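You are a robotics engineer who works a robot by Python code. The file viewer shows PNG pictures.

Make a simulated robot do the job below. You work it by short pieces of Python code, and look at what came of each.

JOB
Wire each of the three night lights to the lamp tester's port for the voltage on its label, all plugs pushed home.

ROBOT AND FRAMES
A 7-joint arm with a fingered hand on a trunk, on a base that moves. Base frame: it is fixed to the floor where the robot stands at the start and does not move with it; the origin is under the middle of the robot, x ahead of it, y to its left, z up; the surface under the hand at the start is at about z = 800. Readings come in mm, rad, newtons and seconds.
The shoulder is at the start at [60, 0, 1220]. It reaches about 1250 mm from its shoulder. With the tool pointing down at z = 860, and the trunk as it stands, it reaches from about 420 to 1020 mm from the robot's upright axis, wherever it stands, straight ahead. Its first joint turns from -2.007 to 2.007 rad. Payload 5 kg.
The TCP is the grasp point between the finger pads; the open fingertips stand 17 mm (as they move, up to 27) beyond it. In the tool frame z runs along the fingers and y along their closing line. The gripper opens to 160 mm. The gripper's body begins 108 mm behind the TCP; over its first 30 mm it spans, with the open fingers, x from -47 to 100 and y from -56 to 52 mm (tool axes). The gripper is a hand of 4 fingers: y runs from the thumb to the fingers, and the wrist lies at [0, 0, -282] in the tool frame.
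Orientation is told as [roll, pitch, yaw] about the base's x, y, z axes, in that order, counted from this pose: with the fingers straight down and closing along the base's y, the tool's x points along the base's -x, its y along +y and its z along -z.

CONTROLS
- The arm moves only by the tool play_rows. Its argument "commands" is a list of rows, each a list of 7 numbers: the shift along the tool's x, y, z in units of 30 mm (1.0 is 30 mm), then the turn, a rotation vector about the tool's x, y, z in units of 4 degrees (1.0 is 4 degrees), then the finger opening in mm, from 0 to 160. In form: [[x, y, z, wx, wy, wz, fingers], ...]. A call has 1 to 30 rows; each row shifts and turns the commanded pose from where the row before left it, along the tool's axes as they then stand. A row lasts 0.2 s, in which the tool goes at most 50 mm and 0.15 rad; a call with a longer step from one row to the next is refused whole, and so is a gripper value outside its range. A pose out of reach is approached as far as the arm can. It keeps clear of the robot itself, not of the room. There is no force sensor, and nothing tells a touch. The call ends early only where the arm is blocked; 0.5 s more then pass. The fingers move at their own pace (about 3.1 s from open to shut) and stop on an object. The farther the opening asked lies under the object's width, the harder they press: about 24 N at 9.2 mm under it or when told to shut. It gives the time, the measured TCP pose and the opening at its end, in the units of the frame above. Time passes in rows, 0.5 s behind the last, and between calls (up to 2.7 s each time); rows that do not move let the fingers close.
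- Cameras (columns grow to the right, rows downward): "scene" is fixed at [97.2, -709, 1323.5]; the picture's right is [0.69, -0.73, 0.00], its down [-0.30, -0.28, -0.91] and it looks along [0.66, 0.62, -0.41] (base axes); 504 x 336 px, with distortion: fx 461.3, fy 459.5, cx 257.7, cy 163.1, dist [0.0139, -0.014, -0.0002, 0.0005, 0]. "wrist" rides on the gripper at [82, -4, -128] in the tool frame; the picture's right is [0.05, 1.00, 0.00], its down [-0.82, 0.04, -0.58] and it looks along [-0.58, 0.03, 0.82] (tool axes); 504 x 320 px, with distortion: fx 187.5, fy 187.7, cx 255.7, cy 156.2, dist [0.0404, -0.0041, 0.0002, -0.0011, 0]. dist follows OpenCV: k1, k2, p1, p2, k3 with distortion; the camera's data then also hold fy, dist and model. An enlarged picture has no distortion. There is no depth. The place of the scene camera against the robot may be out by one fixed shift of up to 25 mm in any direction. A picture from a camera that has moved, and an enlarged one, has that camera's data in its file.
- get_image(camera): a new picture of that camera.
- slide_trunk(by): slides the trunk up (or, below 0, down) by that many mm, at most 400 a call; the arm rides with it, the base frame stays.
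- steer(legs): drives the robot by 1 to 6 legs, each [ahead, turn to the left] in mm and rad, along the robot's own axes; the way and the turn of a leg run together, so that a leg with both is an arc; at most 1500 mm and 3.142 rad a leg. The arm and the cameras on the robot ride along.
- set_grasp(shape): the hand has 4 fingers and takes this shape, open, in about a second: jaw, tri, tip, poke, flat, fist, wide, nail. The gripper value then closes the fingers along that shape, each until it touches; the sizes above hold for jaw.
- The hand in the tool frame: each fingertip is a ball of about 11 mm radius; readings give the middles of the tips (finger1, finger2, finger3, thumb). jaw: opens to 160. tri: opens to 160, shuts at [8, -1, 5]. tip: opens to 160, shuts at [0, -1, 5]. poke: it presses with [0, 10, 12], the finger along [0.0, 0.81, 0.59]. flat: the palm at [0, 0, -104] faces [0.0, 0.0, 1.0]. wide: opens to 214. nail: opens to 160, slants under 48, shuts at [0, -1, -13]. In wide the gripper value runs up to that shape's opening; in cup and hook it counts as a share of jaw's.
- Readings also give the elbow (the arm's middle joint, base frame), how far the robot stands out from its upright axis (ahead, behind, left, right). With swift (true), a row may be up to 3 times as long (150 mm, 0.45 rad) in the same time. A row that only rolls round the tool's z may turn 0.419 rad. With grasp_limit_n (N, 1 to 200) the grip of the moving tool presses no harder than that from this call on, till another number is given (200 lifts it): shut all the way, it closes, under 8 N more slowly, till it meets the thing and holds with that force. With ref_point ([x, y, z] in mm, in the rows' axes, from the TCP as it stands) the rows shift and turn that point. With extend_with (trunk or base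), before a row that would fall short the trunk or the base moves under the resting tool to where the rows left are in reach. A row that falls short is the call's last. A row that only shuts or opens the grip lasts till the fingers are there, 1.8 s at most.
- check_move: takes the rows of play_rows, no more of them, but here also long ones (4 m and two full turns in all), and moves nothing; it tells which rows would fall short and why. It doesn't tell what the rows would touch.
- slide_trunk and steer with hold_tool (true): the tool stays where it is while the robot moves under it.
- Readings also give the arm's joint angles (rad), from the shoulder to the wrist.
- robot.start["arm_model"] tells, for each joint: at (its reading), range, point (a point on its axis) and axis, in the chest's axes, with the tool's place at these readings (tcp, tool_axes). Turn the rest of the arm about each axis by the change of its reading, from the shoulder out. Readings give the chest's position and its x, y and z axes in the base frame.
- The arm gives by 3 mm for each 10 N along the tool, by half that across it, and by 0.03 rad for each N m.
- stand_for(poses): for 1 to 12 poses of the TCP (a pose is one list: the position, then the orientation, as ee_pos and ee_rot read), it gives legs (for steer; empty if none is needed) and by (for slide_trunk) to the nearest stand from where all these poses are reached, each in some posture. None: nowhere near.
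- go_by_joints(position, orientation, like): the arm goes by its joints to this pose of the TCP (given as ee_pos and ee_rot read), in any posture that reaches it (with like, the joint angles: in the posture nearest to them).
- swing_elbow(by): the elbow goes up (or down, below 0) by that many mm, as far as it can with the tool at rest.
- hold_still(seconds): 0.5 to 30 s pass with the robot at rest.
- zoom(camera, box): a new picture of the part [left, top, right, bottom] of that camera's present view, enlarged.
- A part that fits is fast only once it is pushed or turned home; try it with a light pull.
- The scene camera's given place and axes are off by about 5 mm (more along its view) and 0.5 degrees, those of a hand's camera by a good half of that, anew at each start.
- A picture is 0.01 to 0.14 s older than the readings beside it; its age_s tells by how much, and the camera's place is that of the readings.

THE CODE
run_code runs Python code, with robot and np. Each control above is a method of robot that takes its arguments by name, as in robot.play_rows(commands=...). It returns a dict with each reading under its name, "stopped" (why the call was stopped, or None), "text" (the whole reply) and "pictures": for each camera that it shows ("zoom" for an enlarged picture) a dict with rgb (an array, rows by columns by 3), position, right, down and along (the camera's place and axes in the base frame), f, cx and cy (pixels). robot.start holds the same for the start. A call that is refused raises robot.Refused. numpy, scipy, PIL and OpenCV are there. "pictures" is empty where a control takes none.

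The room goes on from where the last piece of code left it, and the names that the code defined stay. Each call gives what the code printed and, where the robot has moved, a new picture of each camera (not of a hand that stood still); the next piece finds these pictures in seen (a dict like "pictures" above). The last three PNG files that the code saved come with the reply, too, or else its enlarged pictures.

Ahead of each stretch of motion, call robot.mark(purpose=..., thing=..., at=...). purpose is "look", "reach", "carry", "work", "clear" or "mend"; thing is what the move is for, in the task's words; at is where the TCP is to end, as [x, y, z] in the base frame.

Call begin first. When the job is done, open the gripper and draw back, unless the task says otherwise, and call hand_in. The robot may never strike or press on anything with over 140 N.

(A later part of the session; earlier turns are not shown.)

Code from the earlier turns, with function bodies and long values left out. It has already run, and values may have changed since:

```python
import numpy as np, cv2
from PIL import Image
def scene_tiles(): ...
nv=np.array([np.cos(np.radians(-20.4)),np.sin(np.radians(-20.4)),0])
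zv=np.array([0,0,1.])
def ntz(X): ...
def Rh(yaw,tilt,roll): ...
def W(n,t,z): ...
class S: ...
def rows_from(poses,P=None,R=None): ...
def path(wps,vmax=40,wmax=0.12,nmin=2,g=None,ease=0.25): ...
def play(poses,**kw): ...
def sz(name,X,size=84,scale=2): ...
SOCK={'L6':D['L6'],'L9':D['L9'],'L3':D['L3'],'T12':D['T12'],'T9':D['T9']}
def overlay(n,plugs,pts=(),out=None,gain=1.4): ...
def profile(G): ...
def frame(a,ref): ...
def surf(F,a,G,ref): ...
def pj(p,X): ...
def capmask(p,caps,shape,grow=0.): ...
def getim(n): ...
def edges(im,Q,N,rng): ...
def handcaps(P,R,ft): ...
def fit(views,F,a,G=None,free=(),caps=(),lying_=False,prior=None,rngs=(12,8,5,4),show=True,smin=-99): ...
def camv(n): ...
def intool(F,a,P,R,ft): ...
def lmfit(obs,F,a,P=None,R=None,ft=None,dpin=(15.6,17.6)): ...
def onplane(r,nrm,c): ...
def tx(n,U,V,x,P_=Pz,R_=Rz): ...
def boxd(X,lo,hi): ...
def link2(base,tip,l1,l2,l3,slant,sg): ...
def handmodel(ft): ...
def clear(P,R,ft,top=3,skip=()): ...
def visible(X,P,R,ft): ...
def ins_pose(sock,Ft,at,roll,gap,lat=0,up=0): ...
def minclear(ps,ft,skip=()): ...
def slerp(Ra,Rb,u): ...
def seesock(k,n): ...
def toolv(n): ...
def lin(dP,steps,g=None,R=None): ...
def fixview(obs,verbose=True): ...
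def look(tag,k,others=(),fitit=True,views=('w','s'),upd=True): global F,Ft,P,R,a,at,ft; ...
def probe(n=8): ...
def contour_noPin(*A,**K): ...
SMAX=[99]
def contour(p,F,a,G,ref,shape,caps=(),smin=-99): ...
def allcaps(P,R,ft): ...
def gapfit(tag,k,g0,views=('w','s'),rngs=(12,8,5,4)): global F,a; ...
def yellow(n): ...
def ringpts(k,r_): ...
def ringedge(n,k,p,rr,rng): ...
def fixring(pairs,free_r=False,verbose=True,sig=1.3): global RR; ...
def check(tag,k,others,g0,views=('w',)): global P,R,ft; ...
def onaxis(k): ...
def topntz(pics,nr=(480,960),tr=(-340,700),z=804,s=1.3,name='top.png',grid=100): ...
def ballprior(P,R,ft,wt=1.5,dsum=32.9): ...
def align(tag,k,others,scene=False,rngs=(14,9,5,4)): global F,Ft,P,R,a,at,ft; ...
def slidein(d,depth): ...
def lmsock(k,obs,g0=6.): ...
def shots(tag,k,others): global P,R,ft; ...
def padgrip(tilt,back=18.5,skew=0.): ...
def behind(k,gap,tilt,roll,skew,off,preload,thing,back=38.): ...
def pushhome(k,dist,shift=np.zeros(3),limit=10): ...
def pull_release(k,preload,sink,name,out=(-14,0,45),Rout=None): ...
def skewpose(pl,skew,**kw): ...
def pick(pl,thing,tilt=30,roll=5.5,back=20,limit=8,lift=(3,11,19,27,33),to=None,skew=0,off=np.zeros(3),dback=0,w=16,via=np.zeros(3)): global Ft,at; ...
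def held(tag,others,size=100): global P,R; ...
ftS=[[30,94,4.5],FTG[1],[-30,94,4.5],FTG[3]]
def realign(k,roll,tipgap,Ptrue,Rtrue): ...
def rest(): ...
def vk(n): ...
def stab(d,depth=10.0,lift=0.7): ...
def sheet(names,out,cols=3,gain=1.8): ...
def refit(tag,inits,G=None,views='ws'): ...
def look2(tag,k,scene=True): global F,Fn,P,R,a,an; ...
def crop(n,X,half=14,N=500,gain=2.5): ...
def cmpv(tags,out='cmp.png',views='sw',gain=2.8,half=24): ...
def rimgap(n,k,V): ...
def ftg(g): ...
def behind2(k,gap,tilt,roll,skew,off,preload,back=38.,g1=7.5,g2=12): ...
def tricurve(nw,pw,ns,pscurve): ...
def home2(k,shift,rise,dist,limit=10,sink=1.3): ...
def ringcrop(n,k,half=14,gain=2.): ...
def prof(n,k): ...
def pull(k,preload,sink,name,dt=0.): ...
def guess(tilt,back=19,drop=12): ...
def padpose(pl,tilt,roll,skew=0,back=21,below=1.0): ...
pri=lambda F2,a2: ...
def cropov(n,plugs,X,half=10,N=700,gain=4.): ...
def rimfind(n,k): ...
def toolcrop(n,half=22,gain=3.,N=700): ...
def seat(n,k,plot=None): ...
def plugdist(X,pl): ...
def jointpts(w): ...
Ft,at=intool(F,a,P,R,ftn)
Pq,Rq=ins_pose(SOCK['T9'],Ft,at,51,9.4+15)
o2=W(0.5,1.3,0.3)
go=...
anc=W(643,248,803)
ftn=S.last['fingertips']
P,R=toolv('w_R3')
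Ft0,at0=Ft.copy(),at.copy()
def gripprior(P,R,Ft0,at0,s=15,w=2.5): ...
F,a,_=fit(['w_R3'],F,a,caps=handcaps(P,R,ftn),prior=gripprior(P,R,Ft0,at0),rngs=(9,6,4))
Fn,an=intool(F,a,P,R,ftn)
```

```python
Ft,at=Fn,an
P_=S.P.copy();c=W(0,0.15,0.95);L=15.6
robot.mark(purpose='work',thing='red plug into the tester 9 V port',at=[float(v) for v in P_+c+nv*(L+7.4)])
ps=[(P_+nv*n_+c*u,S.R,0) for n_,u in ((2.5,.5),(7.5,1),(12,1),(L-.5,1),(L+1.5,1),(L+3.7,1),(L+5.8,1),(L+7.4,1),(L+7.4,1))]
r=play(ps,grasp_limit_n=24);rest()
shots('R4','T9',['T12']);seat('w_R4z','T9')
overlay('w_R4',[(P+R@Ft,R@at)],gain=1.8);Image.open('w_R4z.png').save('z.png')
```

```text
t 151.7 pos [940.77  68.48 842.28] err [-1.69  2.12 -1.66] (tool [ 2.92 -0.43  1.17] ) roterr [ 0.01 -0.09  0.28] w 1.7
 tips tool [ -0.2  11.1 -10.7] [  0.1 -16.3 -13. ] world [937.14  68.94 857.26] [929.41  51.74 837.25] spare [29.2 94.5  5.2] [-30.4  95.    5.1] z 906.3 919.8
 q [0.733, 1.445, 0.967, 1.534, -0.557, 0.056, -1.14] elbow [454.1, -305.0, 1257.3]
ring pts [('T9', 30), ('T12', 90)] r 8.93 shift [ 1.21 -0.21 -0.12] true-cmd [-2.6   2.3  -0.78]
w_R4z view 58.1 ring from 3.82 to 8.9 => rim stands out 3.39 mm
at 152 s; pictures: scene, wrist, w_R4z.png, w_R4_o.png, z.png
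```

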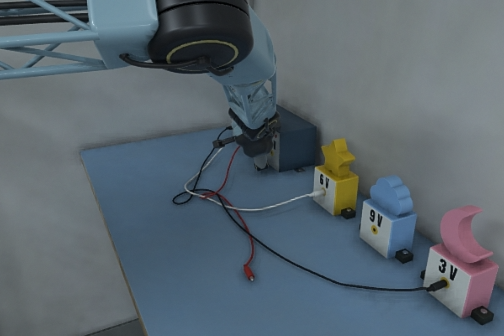

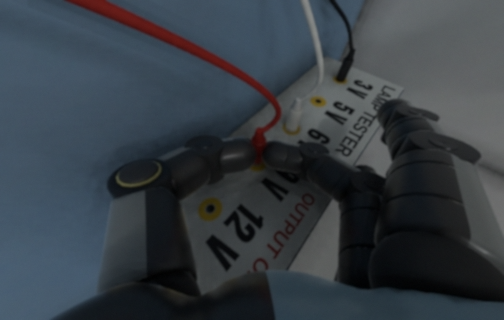

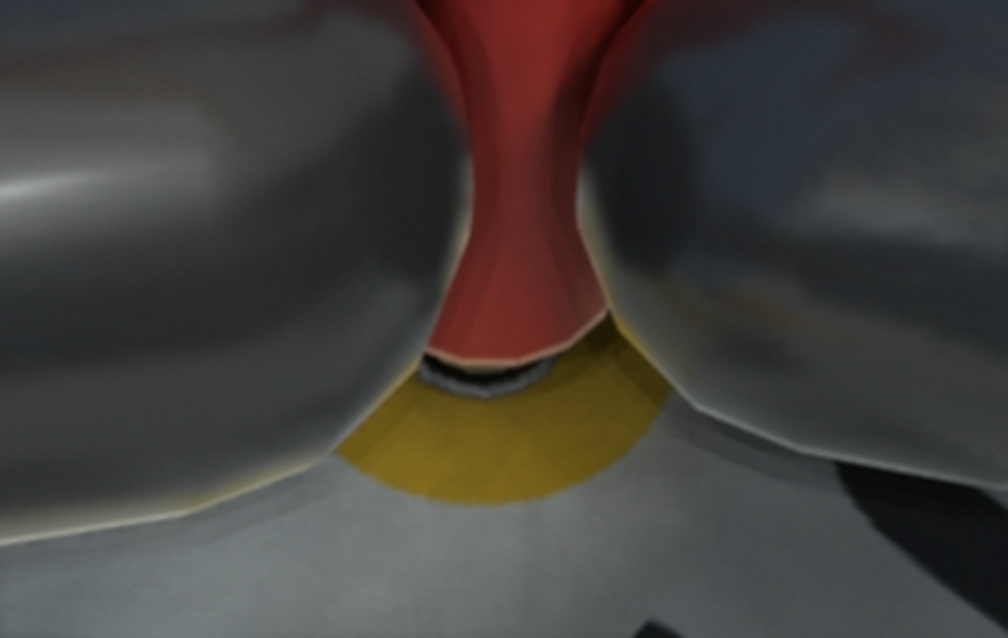

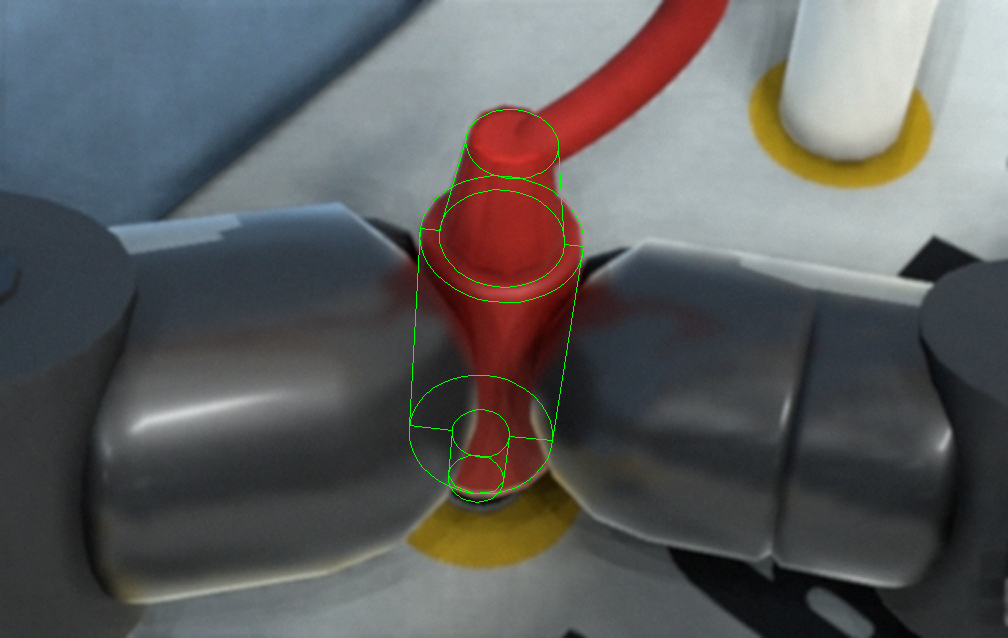

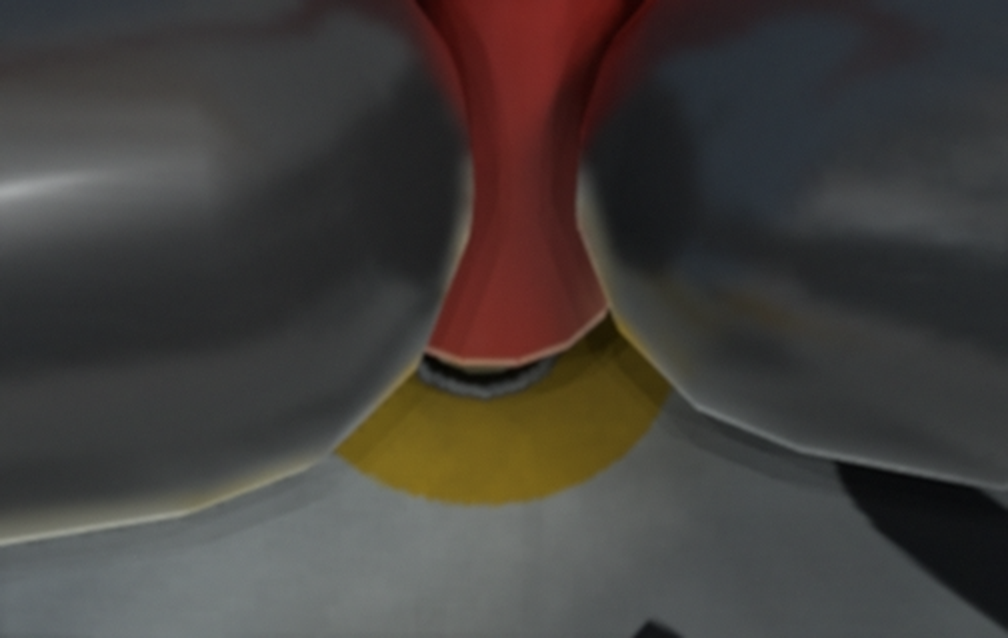

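```python
print(rimgap('w_R4z','T9',366))
F,a=lmsock('T9',[('w_R4','boot',510,136),('w_R4z','rim',490,366)],g0=4.5);print('pinch rel axis',ntz(F-a*18-SOCK['T9']))
P_=S.P.copy()
r=play([(P_+W(n_,-.15*n_,.25*n_),S.R,0) for n_ in (1.2,2.5,2.5)]);rest()
shots('R5','T9',['T12'])
Image.fromarray(np.hstack([toolcrop('w_R3',N=500,gain=1.8),toolcrop('w_R4',N=500,gain=1.8),toolcrop('w_R5',N=500,gain=1.8)])).save('cmp.png');Image.open('w_R5z.png').save('z.png')
```

```text
6.05
gap 5.4 yaw -1.9 pitch 1.4 off [-0.  0.] res [-0.   0.  -0.  -0.   0.  -0.1  0. ]
pinch rel axis [-23.38   0.78  -0.58]
t 152.5 pos [942.16  68.39 841.72] err [-2.5   3.25 -2.85] (tool [ 4.48 -0.87  2.02] ) roterr [0.02 0.02 0.28] w 1.4
 tips tool [ -0.2  11.1 -10.7] [  0.1 -16.3 -13. ] world [938.57  68.84 856.71] [930.79  51.65 836.7 ] spare [29.2 94.5  5.2] [-30.4  95.    5.1] z 905.7 919.2
 q [0.733, 1.445, 0.969, 1.529, -0.557, 0.061, -1.138] elbow [454.1, -305.0, 1257.3]
ring pts [('T9', 28), ('T12', 90)] r 8.93 shift [ 1.67  0.13 -0.66] true-cmd [-4.03  2.9  -1.28]
at 153 s; pictures: scene, wrist, w_R5z.png, cmp.png, z.png
```

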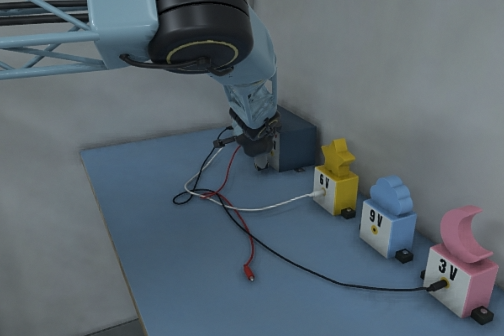

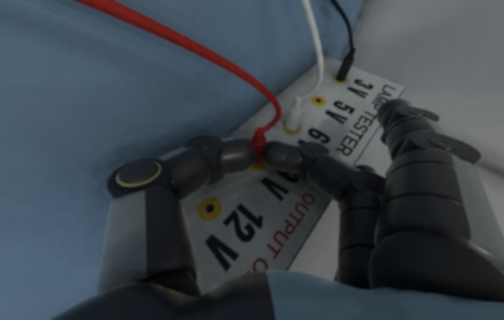

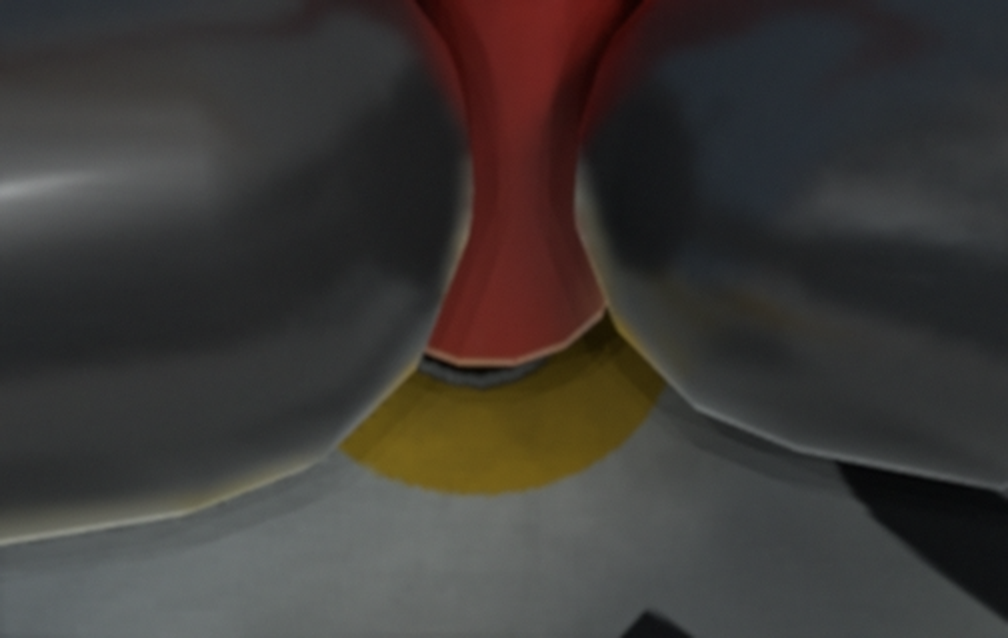

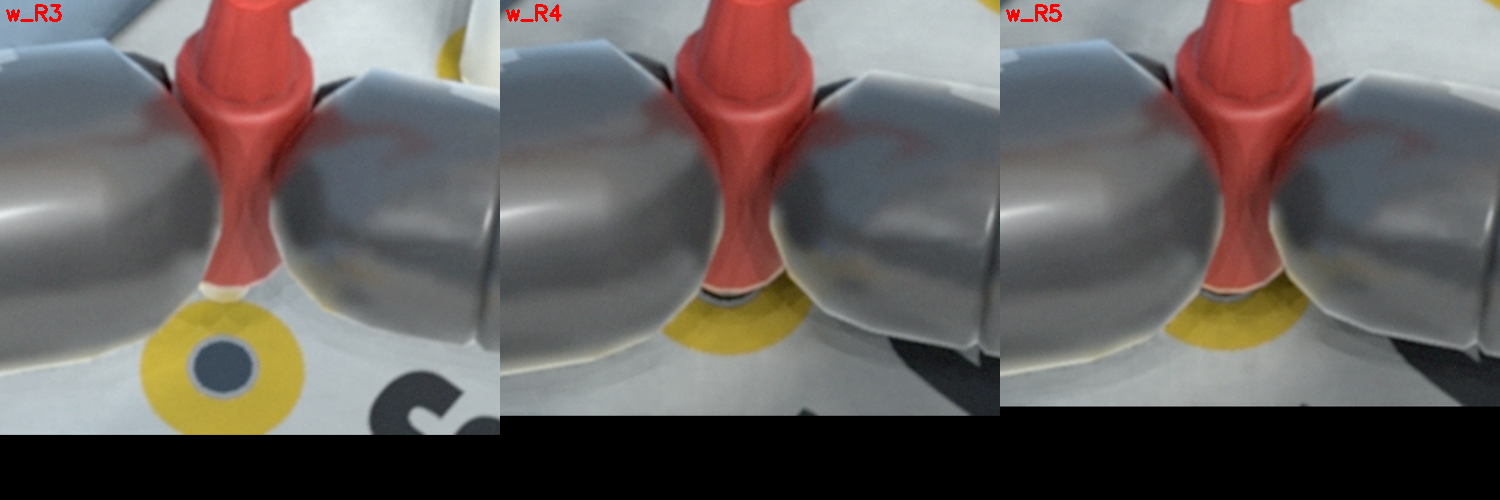

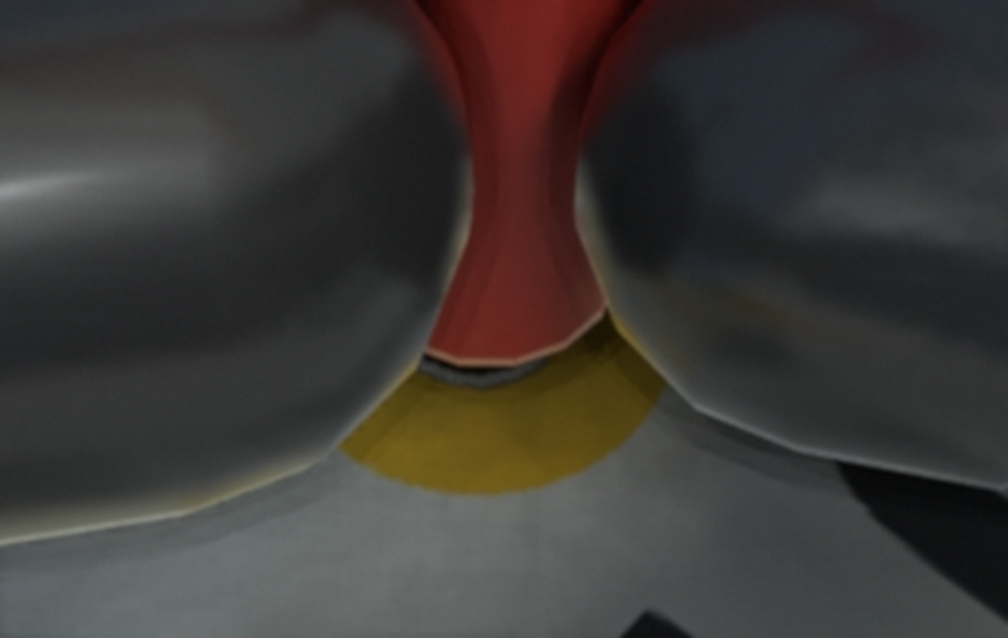

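```python
print(rimgap('w_R5z','T9',366))
P_=S.P.copy()
r=play([(P_+W(.3,-.6,.9),S.R,0),(P_+W(1.2,-1.1,1.6),S.R,0),(P_+W(1.2,-1.1,1.6),S.R,0)]);rest()
shots('R6','T9',['T12'])
Image.fromarray(np.hstack([toolcrop('w_R4',N=500,gain=1.8),toolcrop('w_R5',N=500,gain=1.8),toolcrop('w_R6',N=500,gain=1.8)])).save('cmp.png');Image.open('w_R6.png').save('z.png');Image.open('w_R6z.png').save('z2.png')
```

```text
5.15
t 153.2 pos [941.93  68.28 843.79] err [-3.47  4.58 -2.38] (tool [5.92 0.06 1.92] ) roterr [-0.07  0.06  0.26] w 0.9
 tips tool [ -0.2  11.1 -10.7] [  0.1 -16.3 -13. ] world [938.35  68.75 858.78] [930.55  51.53 838.81] spare [29.2 94.5  5.2] [-30.4  95.    5.1] z 907.7 921.1
 q [0.733, 1.445, 0.969, 1.529, -0.557, 0.065, -1.138] elbow [454.1, -305.0, 1257.3]
ring pts [('T9', 27), ('T12', 90)] r 8.93 shift [ 0.31 -0.32 -0.01] true-cmd [-5.05  3.54 -2.24]
at 153 s; pictures: scene, wrist, cmp.png, z.png, z2.png
```

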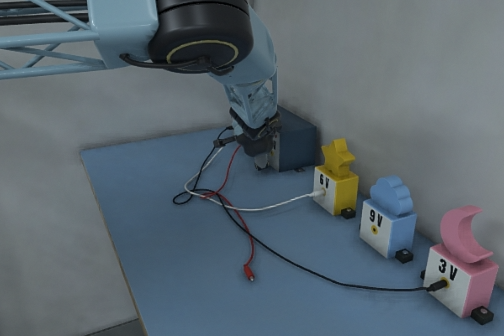

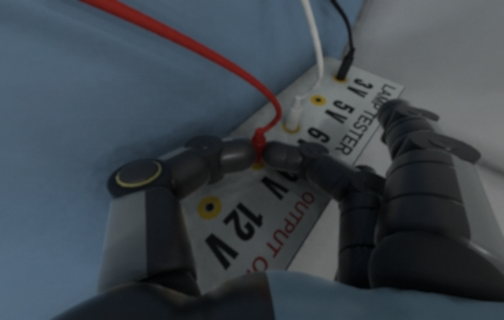

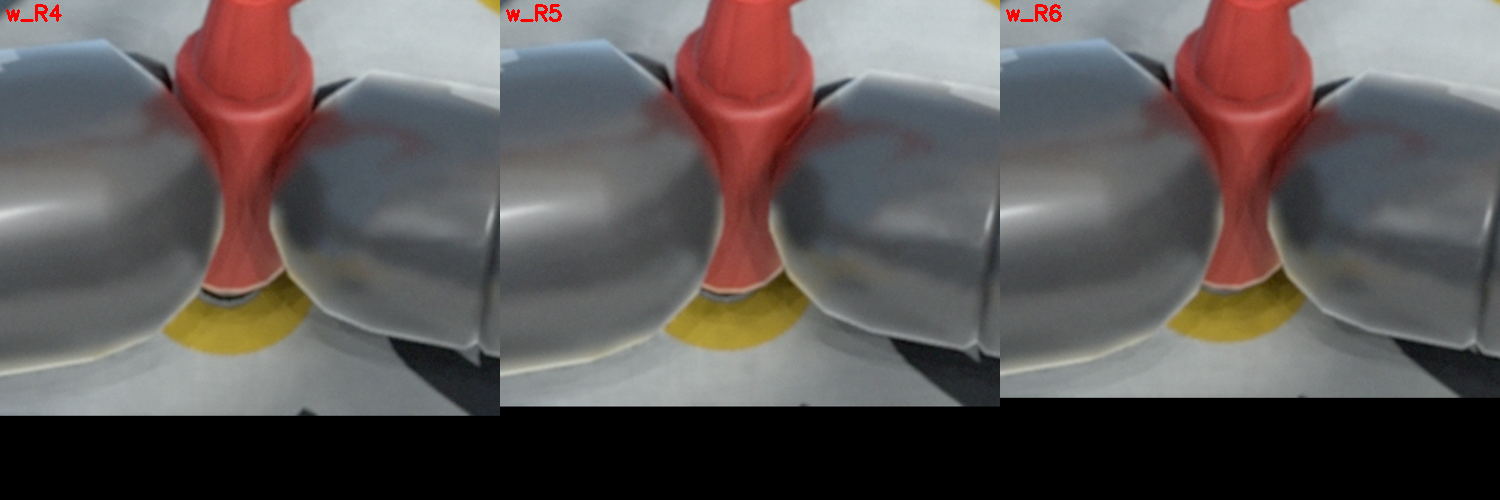

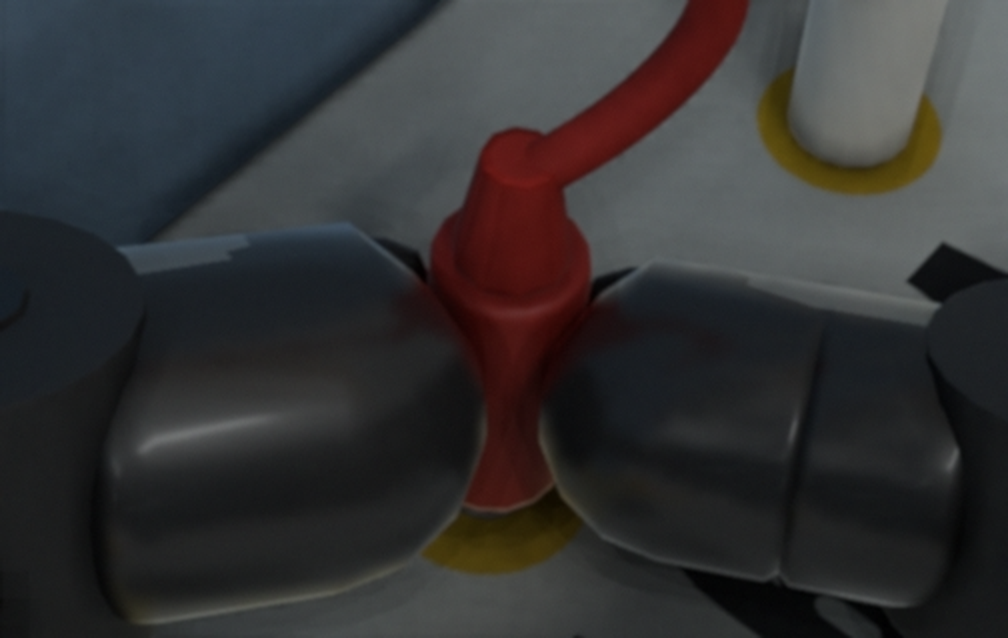

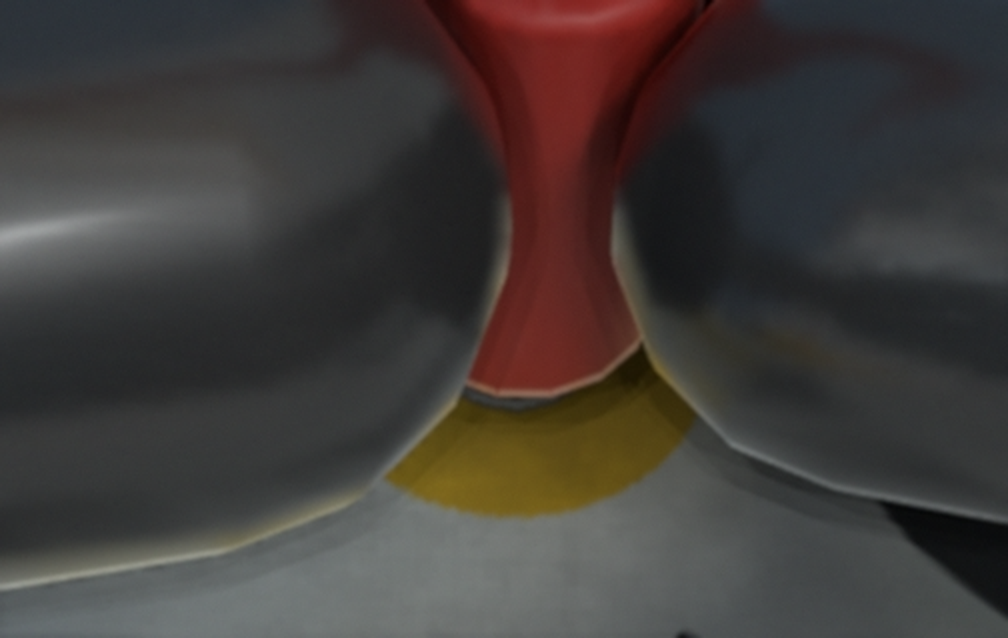

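```python
print(rimgap('w_R6z','T9',396));P,R=toolv('w_R6');print(clear(P,R,S.last['fingertips'],5))
off=W(0.3,1.6,0.1)
def behind3(k,gap,tilt,roll,skew,off,unload,up=-3.,lat=0.,back=37.,g1=7.5,g2=13):
    Fq,aq=padgrip(tilt,back,skew);Pq,Rq=ins_pose(SOCK[k],Fq,aq,roll,gap,up=up,lat=lat)
    S0=S.P.copy();P1=S.P+unload;ps=[((S.P+P1)/2,S.R,0),(P1,S.R,g1),(P1,S.R,g1)];S.P=P1
    Pq=Pq-off;d=Pq-P1;dn=d@nv;rest_=d-nv*dn
    q=path([(P1+nv*dn*.66+rest_*.1,slerp(S.R,Rq,.35)),(Pq,Rq)],vmax=7,wmax=0.1,g=g1);S.P=S0
    return ps+[(p,R_,g2 if (p-P1)@nv<dn*.4 else g1) for p,R_,g in q]
for tilt,roll,skew in ((22,30,8),(25,35,8),(25,40,5),(28,30,8)):
    ps=behind3('T9',4.4,tilt,roll,skew,off,W(-5.2,1.9,-2.3));pe,Re,_=ps[-1]
    print(tilt,roll,skew,[clear(p+off,R_,ftg(g),1)[0] for p,R_,g in ps[1:]],'\n   home',clear(pe+off+nv*7+zv*3,Re,ftS,3))
```

```text
4.5
[(1.4, 'front', 'tester'), (5.8, 'thumb', 'table'), (11.7, 'thumb', 'tester'), (12.0, 'finger', 'tester'), (16.7, 'palm', 'tester')]
22 30 8 [(5.6, 'thumb', 'table'), (5.6, 'thumb', 'table'), (7.0, 'thumb', 'table'), (8.7, 'thumb', 'table'), (10.7, 'thumb', 'table'), (10.5, 'thumb', 'table'), (9.0, 'thumb', 'table'), (8.3, 'thumb', 'table')] 
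   home [(-0.3, 'front', 'tester'), (12.3, 'finger', 'plugT6'), (13.1, 'thumb', 'table')]
25 35 8 [(5.6, 'thumb', 'table'), (5.6, 'thumb', 'table'), (6.8, 'thumb', 'table'), (8.2, 'thumb', 'table'), (8.4, 'thumb', 'table'), (5.9, 'thumb', 'table'), (4.7, 'thumb', 'table')] 
   home [(-0.5, 'front', 'tester'), (9.8, 'thumb', 'table'), (15.5, 'finger', 'plugT6')]
25 40 5 [(5.6, 'thumb', 'table'), (5.6, 'thumb', 'table'), (6.3, 'thumb', 'table'), (7.2, 'thumb', 'table'), (6.2, 'thumb', 'table'), (2.9, 'thumb', 'table'), (1.4, 'thumb', 'table')] 
   home [(-5.6, 'front', 'tester'), (6.7, 'thumb', 'table'), (18.6, 'finger', 'plugT6')]
28 30 8 [(5.6, 'thumb', 'table'), (5.6, 'thumb', 'table'), (7.1, 'thumb', 'table'), (8.8, 'thumb', 'table'), (10.5, 'thumb', 'table'), (10.3, 'thumb', 'table'), (8.8, 'thumb', 'table'), (8.0, 'thumb', 'table')] 
   home [(-0.6, 'front', 'tester'), (12.1, 'finger', 'plugT6'), (12.8, 'thumb', 'table')]
at 153 s; pictures: none, as the robot has not moved
```

```python
ps=behind3('T9',4.4,24,28,11,off,W(-5.2,1.9,-2.3),up=-3.0,lat=0);pe,Re,_=ps[-1]
cl=[clear(p+off,R_,ftg(g),1)[0] for p,R_,g in ps[1:]];print(cl,'\n   home',clear(pe+off+nv*7+zv*3,Re,ftS,3))
if min(cl)[0]>3:
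    robot.mark(purpose='work',thing='pads behind the red plug at the tester 9 V port',at=[float(v) for v in pe])
    r=play(ps);rest()
    shots('R7','T9',['T12']);sz('s_R7',SOCK['T9']-nv*25,size=50)
    overlay('w_R7',[(SOCK['T9']-nv*4.4,nv)],gain=1.8);Image.open('w_R7z.png').save('z.png')
```

```text
[(5.6, 'thumb', 'table'), (5.6, 'thumb', 'table'), (6.9, 'thumb', 'table'), (8.6, 'thumb', 'table'), (10.7, 'thumb', 'table'), (11.7, 'thumb', 'table'), (11.3, 'thumb', 'table'), (10.2, 'thumb', 'table'), (9.7, 'thumb', 'table')] 
   home [(4.7, 'front', 'tester'), (11.6, 'finger', 'plugT6'), (14.4, 'thumb', 'table')]
t 155.8 pos [927.1   77.27 830.36] err [-0.07  1.12  0.08] (tool [0.43 1.01 0.25] ) roterr [0.1  0.08 0.09] w 13.5
 tips tool [ -0.4  16.7 -12. ] [  0.2 -20.  -14.3] world [923.26  87.86 847.57] [916.31  55.24 832.07] spare [ 29.9 125.  -14.8] [-29.4 122.1 -12.2] z 886.9 909.1
 q [0.361, 1.127, 0.494, 1.588, -0.48, -0.052, -1.051] elbow [503.9, -143.0, 1401.8]
ring pts [('T9', 66), ('T12', 66)] r 8.93 shift [ 1.39 -0.12  0.82] true-cmd [-0.02  2.19  0.19]
at 158 s; pictures: scene, wrist, s_R7.png, w_R7_o.png, z.png
```

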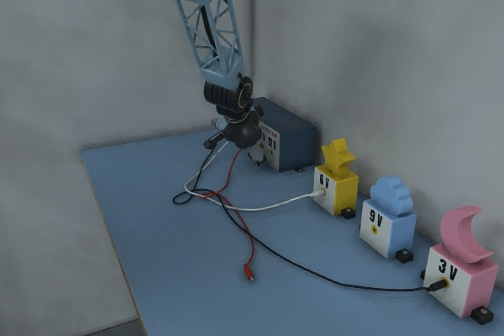

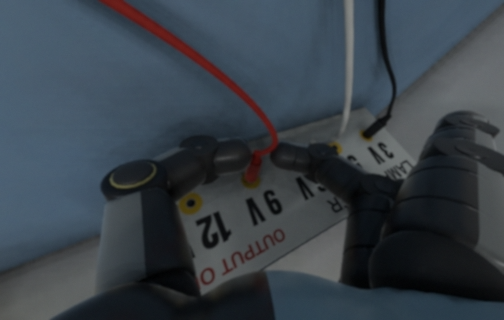

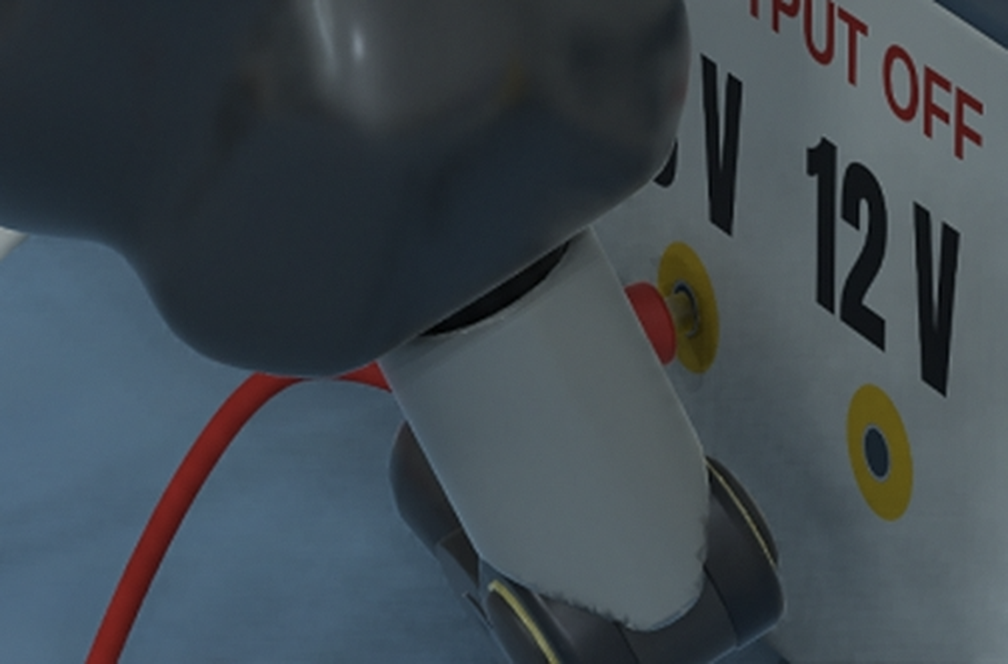

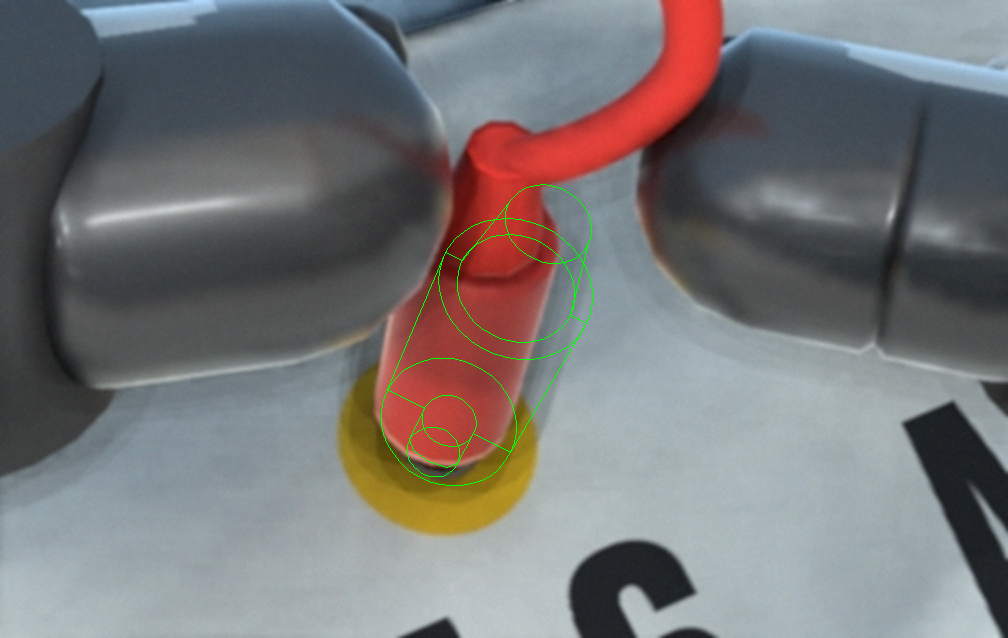

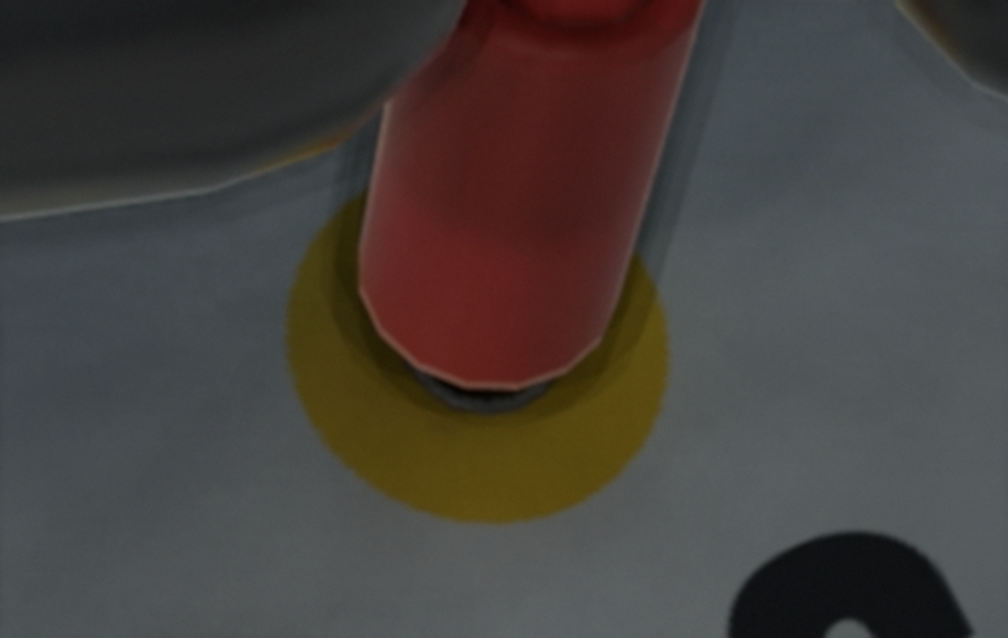

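```python
F,a=lmsock('T9',[('w_R7','boot',500,150),('w_R7z','rim',490,390),('s_R7','front',660,323)])
P,R=toolv('w_R7');ft=S.last['fingertips']
print('boot end',ntz(F-a*36-SOCK['T9']),'shoulder',ntz(F-a*26-SOCK['T9']))
mid=P+R@np.array([0.2,-0.8,-12.8])
print('balls',ntz(P+R@np.array(ft[1])-SOCK['T9']),ntz(P+R@np.array(ft[3])-SOCK['T9']),'pad mid',ntz(mid-SOCK['T9']))
overlay('w_R7',[(F,a)],gain=1.8);overlay('s_R7',[(F,a)],gain=1.8)
```

```text
gap 4.01 yaw 0.3 pitch 9.6 off [-0.1  -0.35] res [-0.  -0.2  0.3 -0.9 -1.4 -0.4 -1.4  0.   0.3]
boot end [-39.46  -0.32  -6.95] shoulder [-29.6   -0.26  -5.3 ]
balls [-43.8   16.     4.74] [-38.95 -17.02 -10.7 ] pad mid [-41.65   0.42  -2.99]
at 158 s; pictures: w_R7_o.png, s_R7_o.png
```

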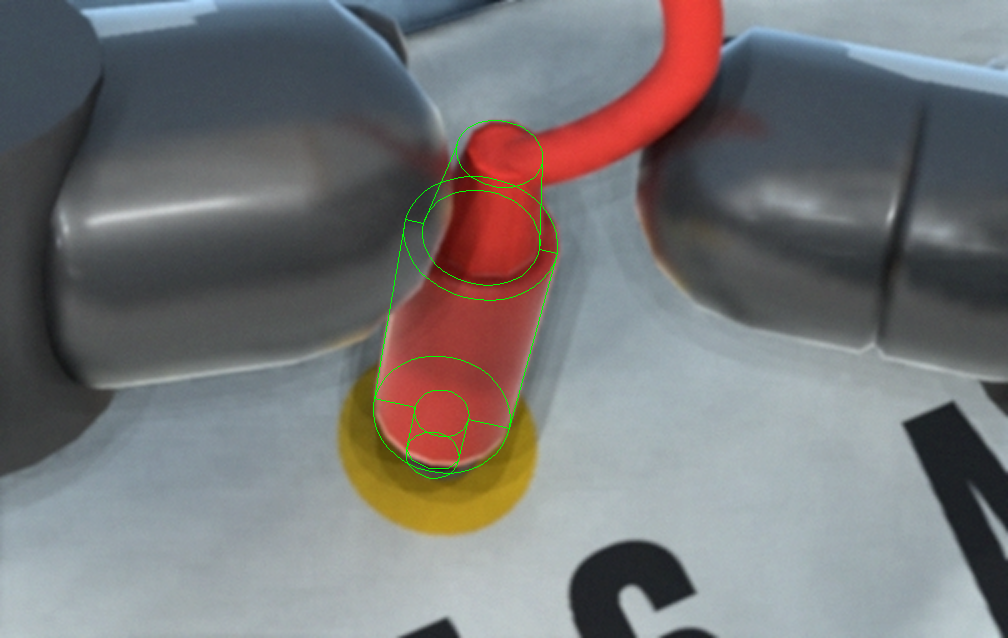

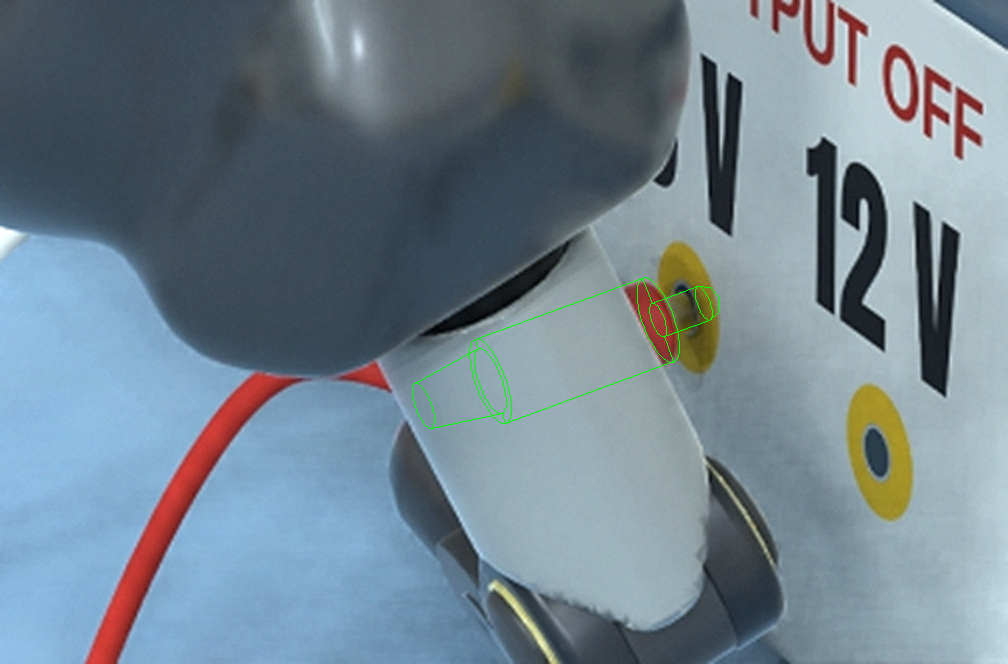

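```python
r=home2('T9',W(2.2,-0.6,-3.0),W(0,-0.7,6.2),10.5,limit=18,sink=1.8);rest()
shots('R8','T9',['T12']);sz('s_R8',SOCK['T9']-nv*12,size=44);seat('w_R8z','T9')
overlay('w_R8',[(SOCK['T9'],nv)],gain=1.8);Image.open('w_R8z.png').save('z.png')
print('pad mid',ntz(P+R@np.array([0.2,-0.8,-12.8])-SOCK['T9']))
```

```text
t 161.2 pos [933.4   73.92 831.75] err [-5.23  3.42 -3.52] (tool [7.08 0.59 0.98] ) roterr [ 0.02  0.25 -0.18] w 4.3
 tips tool [  0.4   9.8 -13.5] [ -0.3 -13.8 -14.9] world [927.16  78.34 846.59] [923.5   57.   837.07] spare [ 29.5 106.3   0. ] [-30.   93.4   5.5] z 868.2 883.5
 q [0.37, 1.134, 0.504, 1.569, -0.485, -0.031, -1.051] elbow [504.8, -147.7, 1394.5]
ring pts [('T9', 50), ('T12', 46)] r 8.93 shift [0.56 0.97 0.02] true-cmd [-5.68  1.55 -2.47]
w_R8z view 62.6 ring from 6.7 to 8.92 => rim stands out -1.45 mm
pad mid [-34.63  -1.5   -0.63]
at 161 s; pictures: scene, wrist, s_R8.png, w_R8_o.png, z.png
```

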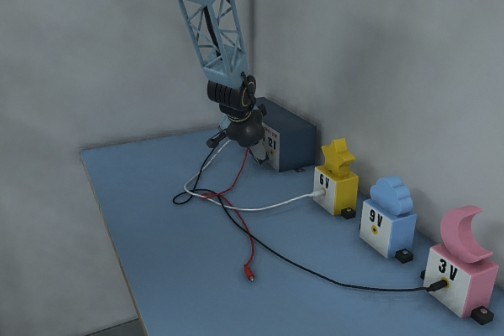

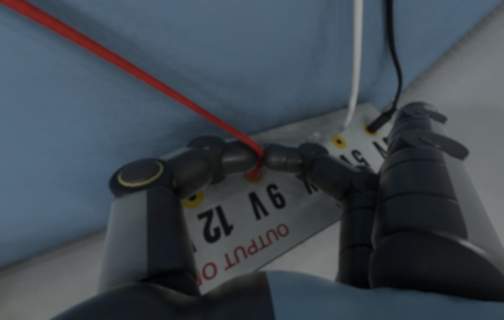

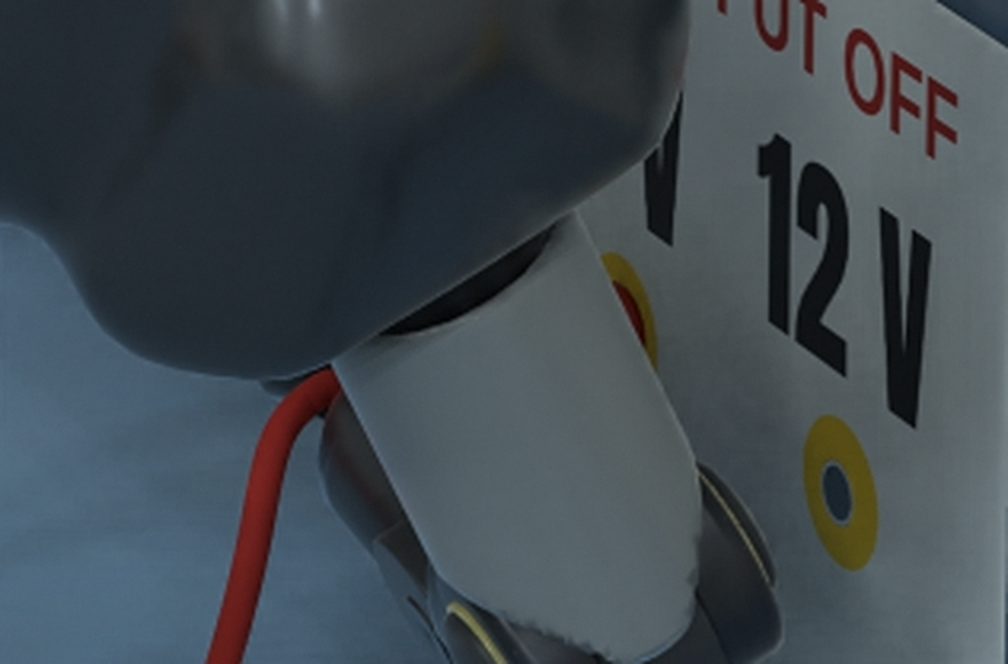

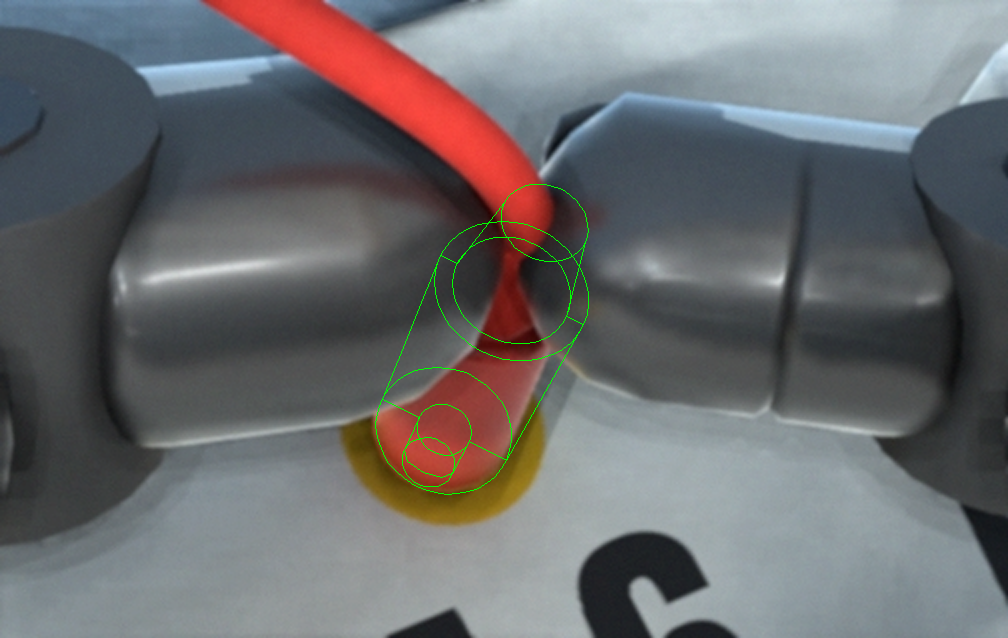

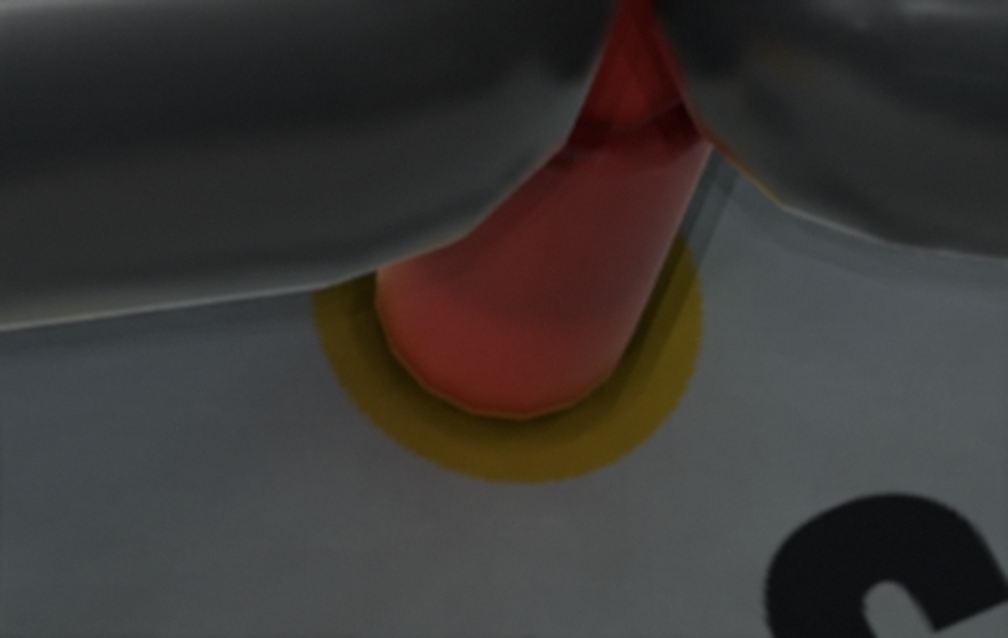

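```python
P_=S.P.copy()
r=play([(P_+W(.9,.1,.4),S.R,0),(P_+W(1.8,.2,.8),S.R,0),(P_+W(1.8,.2,.8),S.R,0)]);rest()
shots('R9','T9',['T12']);sz('s_R9',SOCK['T9']-nv*12,size=44)
Image.fromarray(np.vstack([np.hstack([ringcrop(n,'T9',gain=2.2) for n in ('w_R8z','w_R9z')]),np.hstack([ringcrop(n,'T9',gain=2.2) for n in ('s_R8','s_R9')])])).save('cmp.png')
print('pad mid',ntz(P+R@np.array([0.2,-0.8,-12.8])-SOCK['T9']))
```

```text
t 161.9 pos [933.28  73.5  833.69] err [-7.1   3.43 -2.39] (tool [ 8.14  0.83 -0.92] ) roterr [ 0.16  0.29 -0.3 ] w 4.2
 tips tool [  0.4   9.8 -13.5] [ -0.3 -13.8 -14.9] world [927.07  77.89 848.54] [923.36  56.58 838.97] spare [ 29.5 106.3   0. ] [-30.   93.4   5.5] z 870.4 885.6
 q [0.368, 1.133, 0.504, 1.569, -0.483, -0.028, -1.049] elbow [505.9, -148.5, 1400.5]
ring pts [('T9', 49), ('T12', 43)] r 8.93 shift [ 0.96 -0.06  0.78] true-cmd [-7.43  1.81 -2.4 ]
pad mid [-34.58  -1.03   0.25]
at 162 s; pictures: scene, wrist, w_R9z.png, s_R9.png, cmp.png
```

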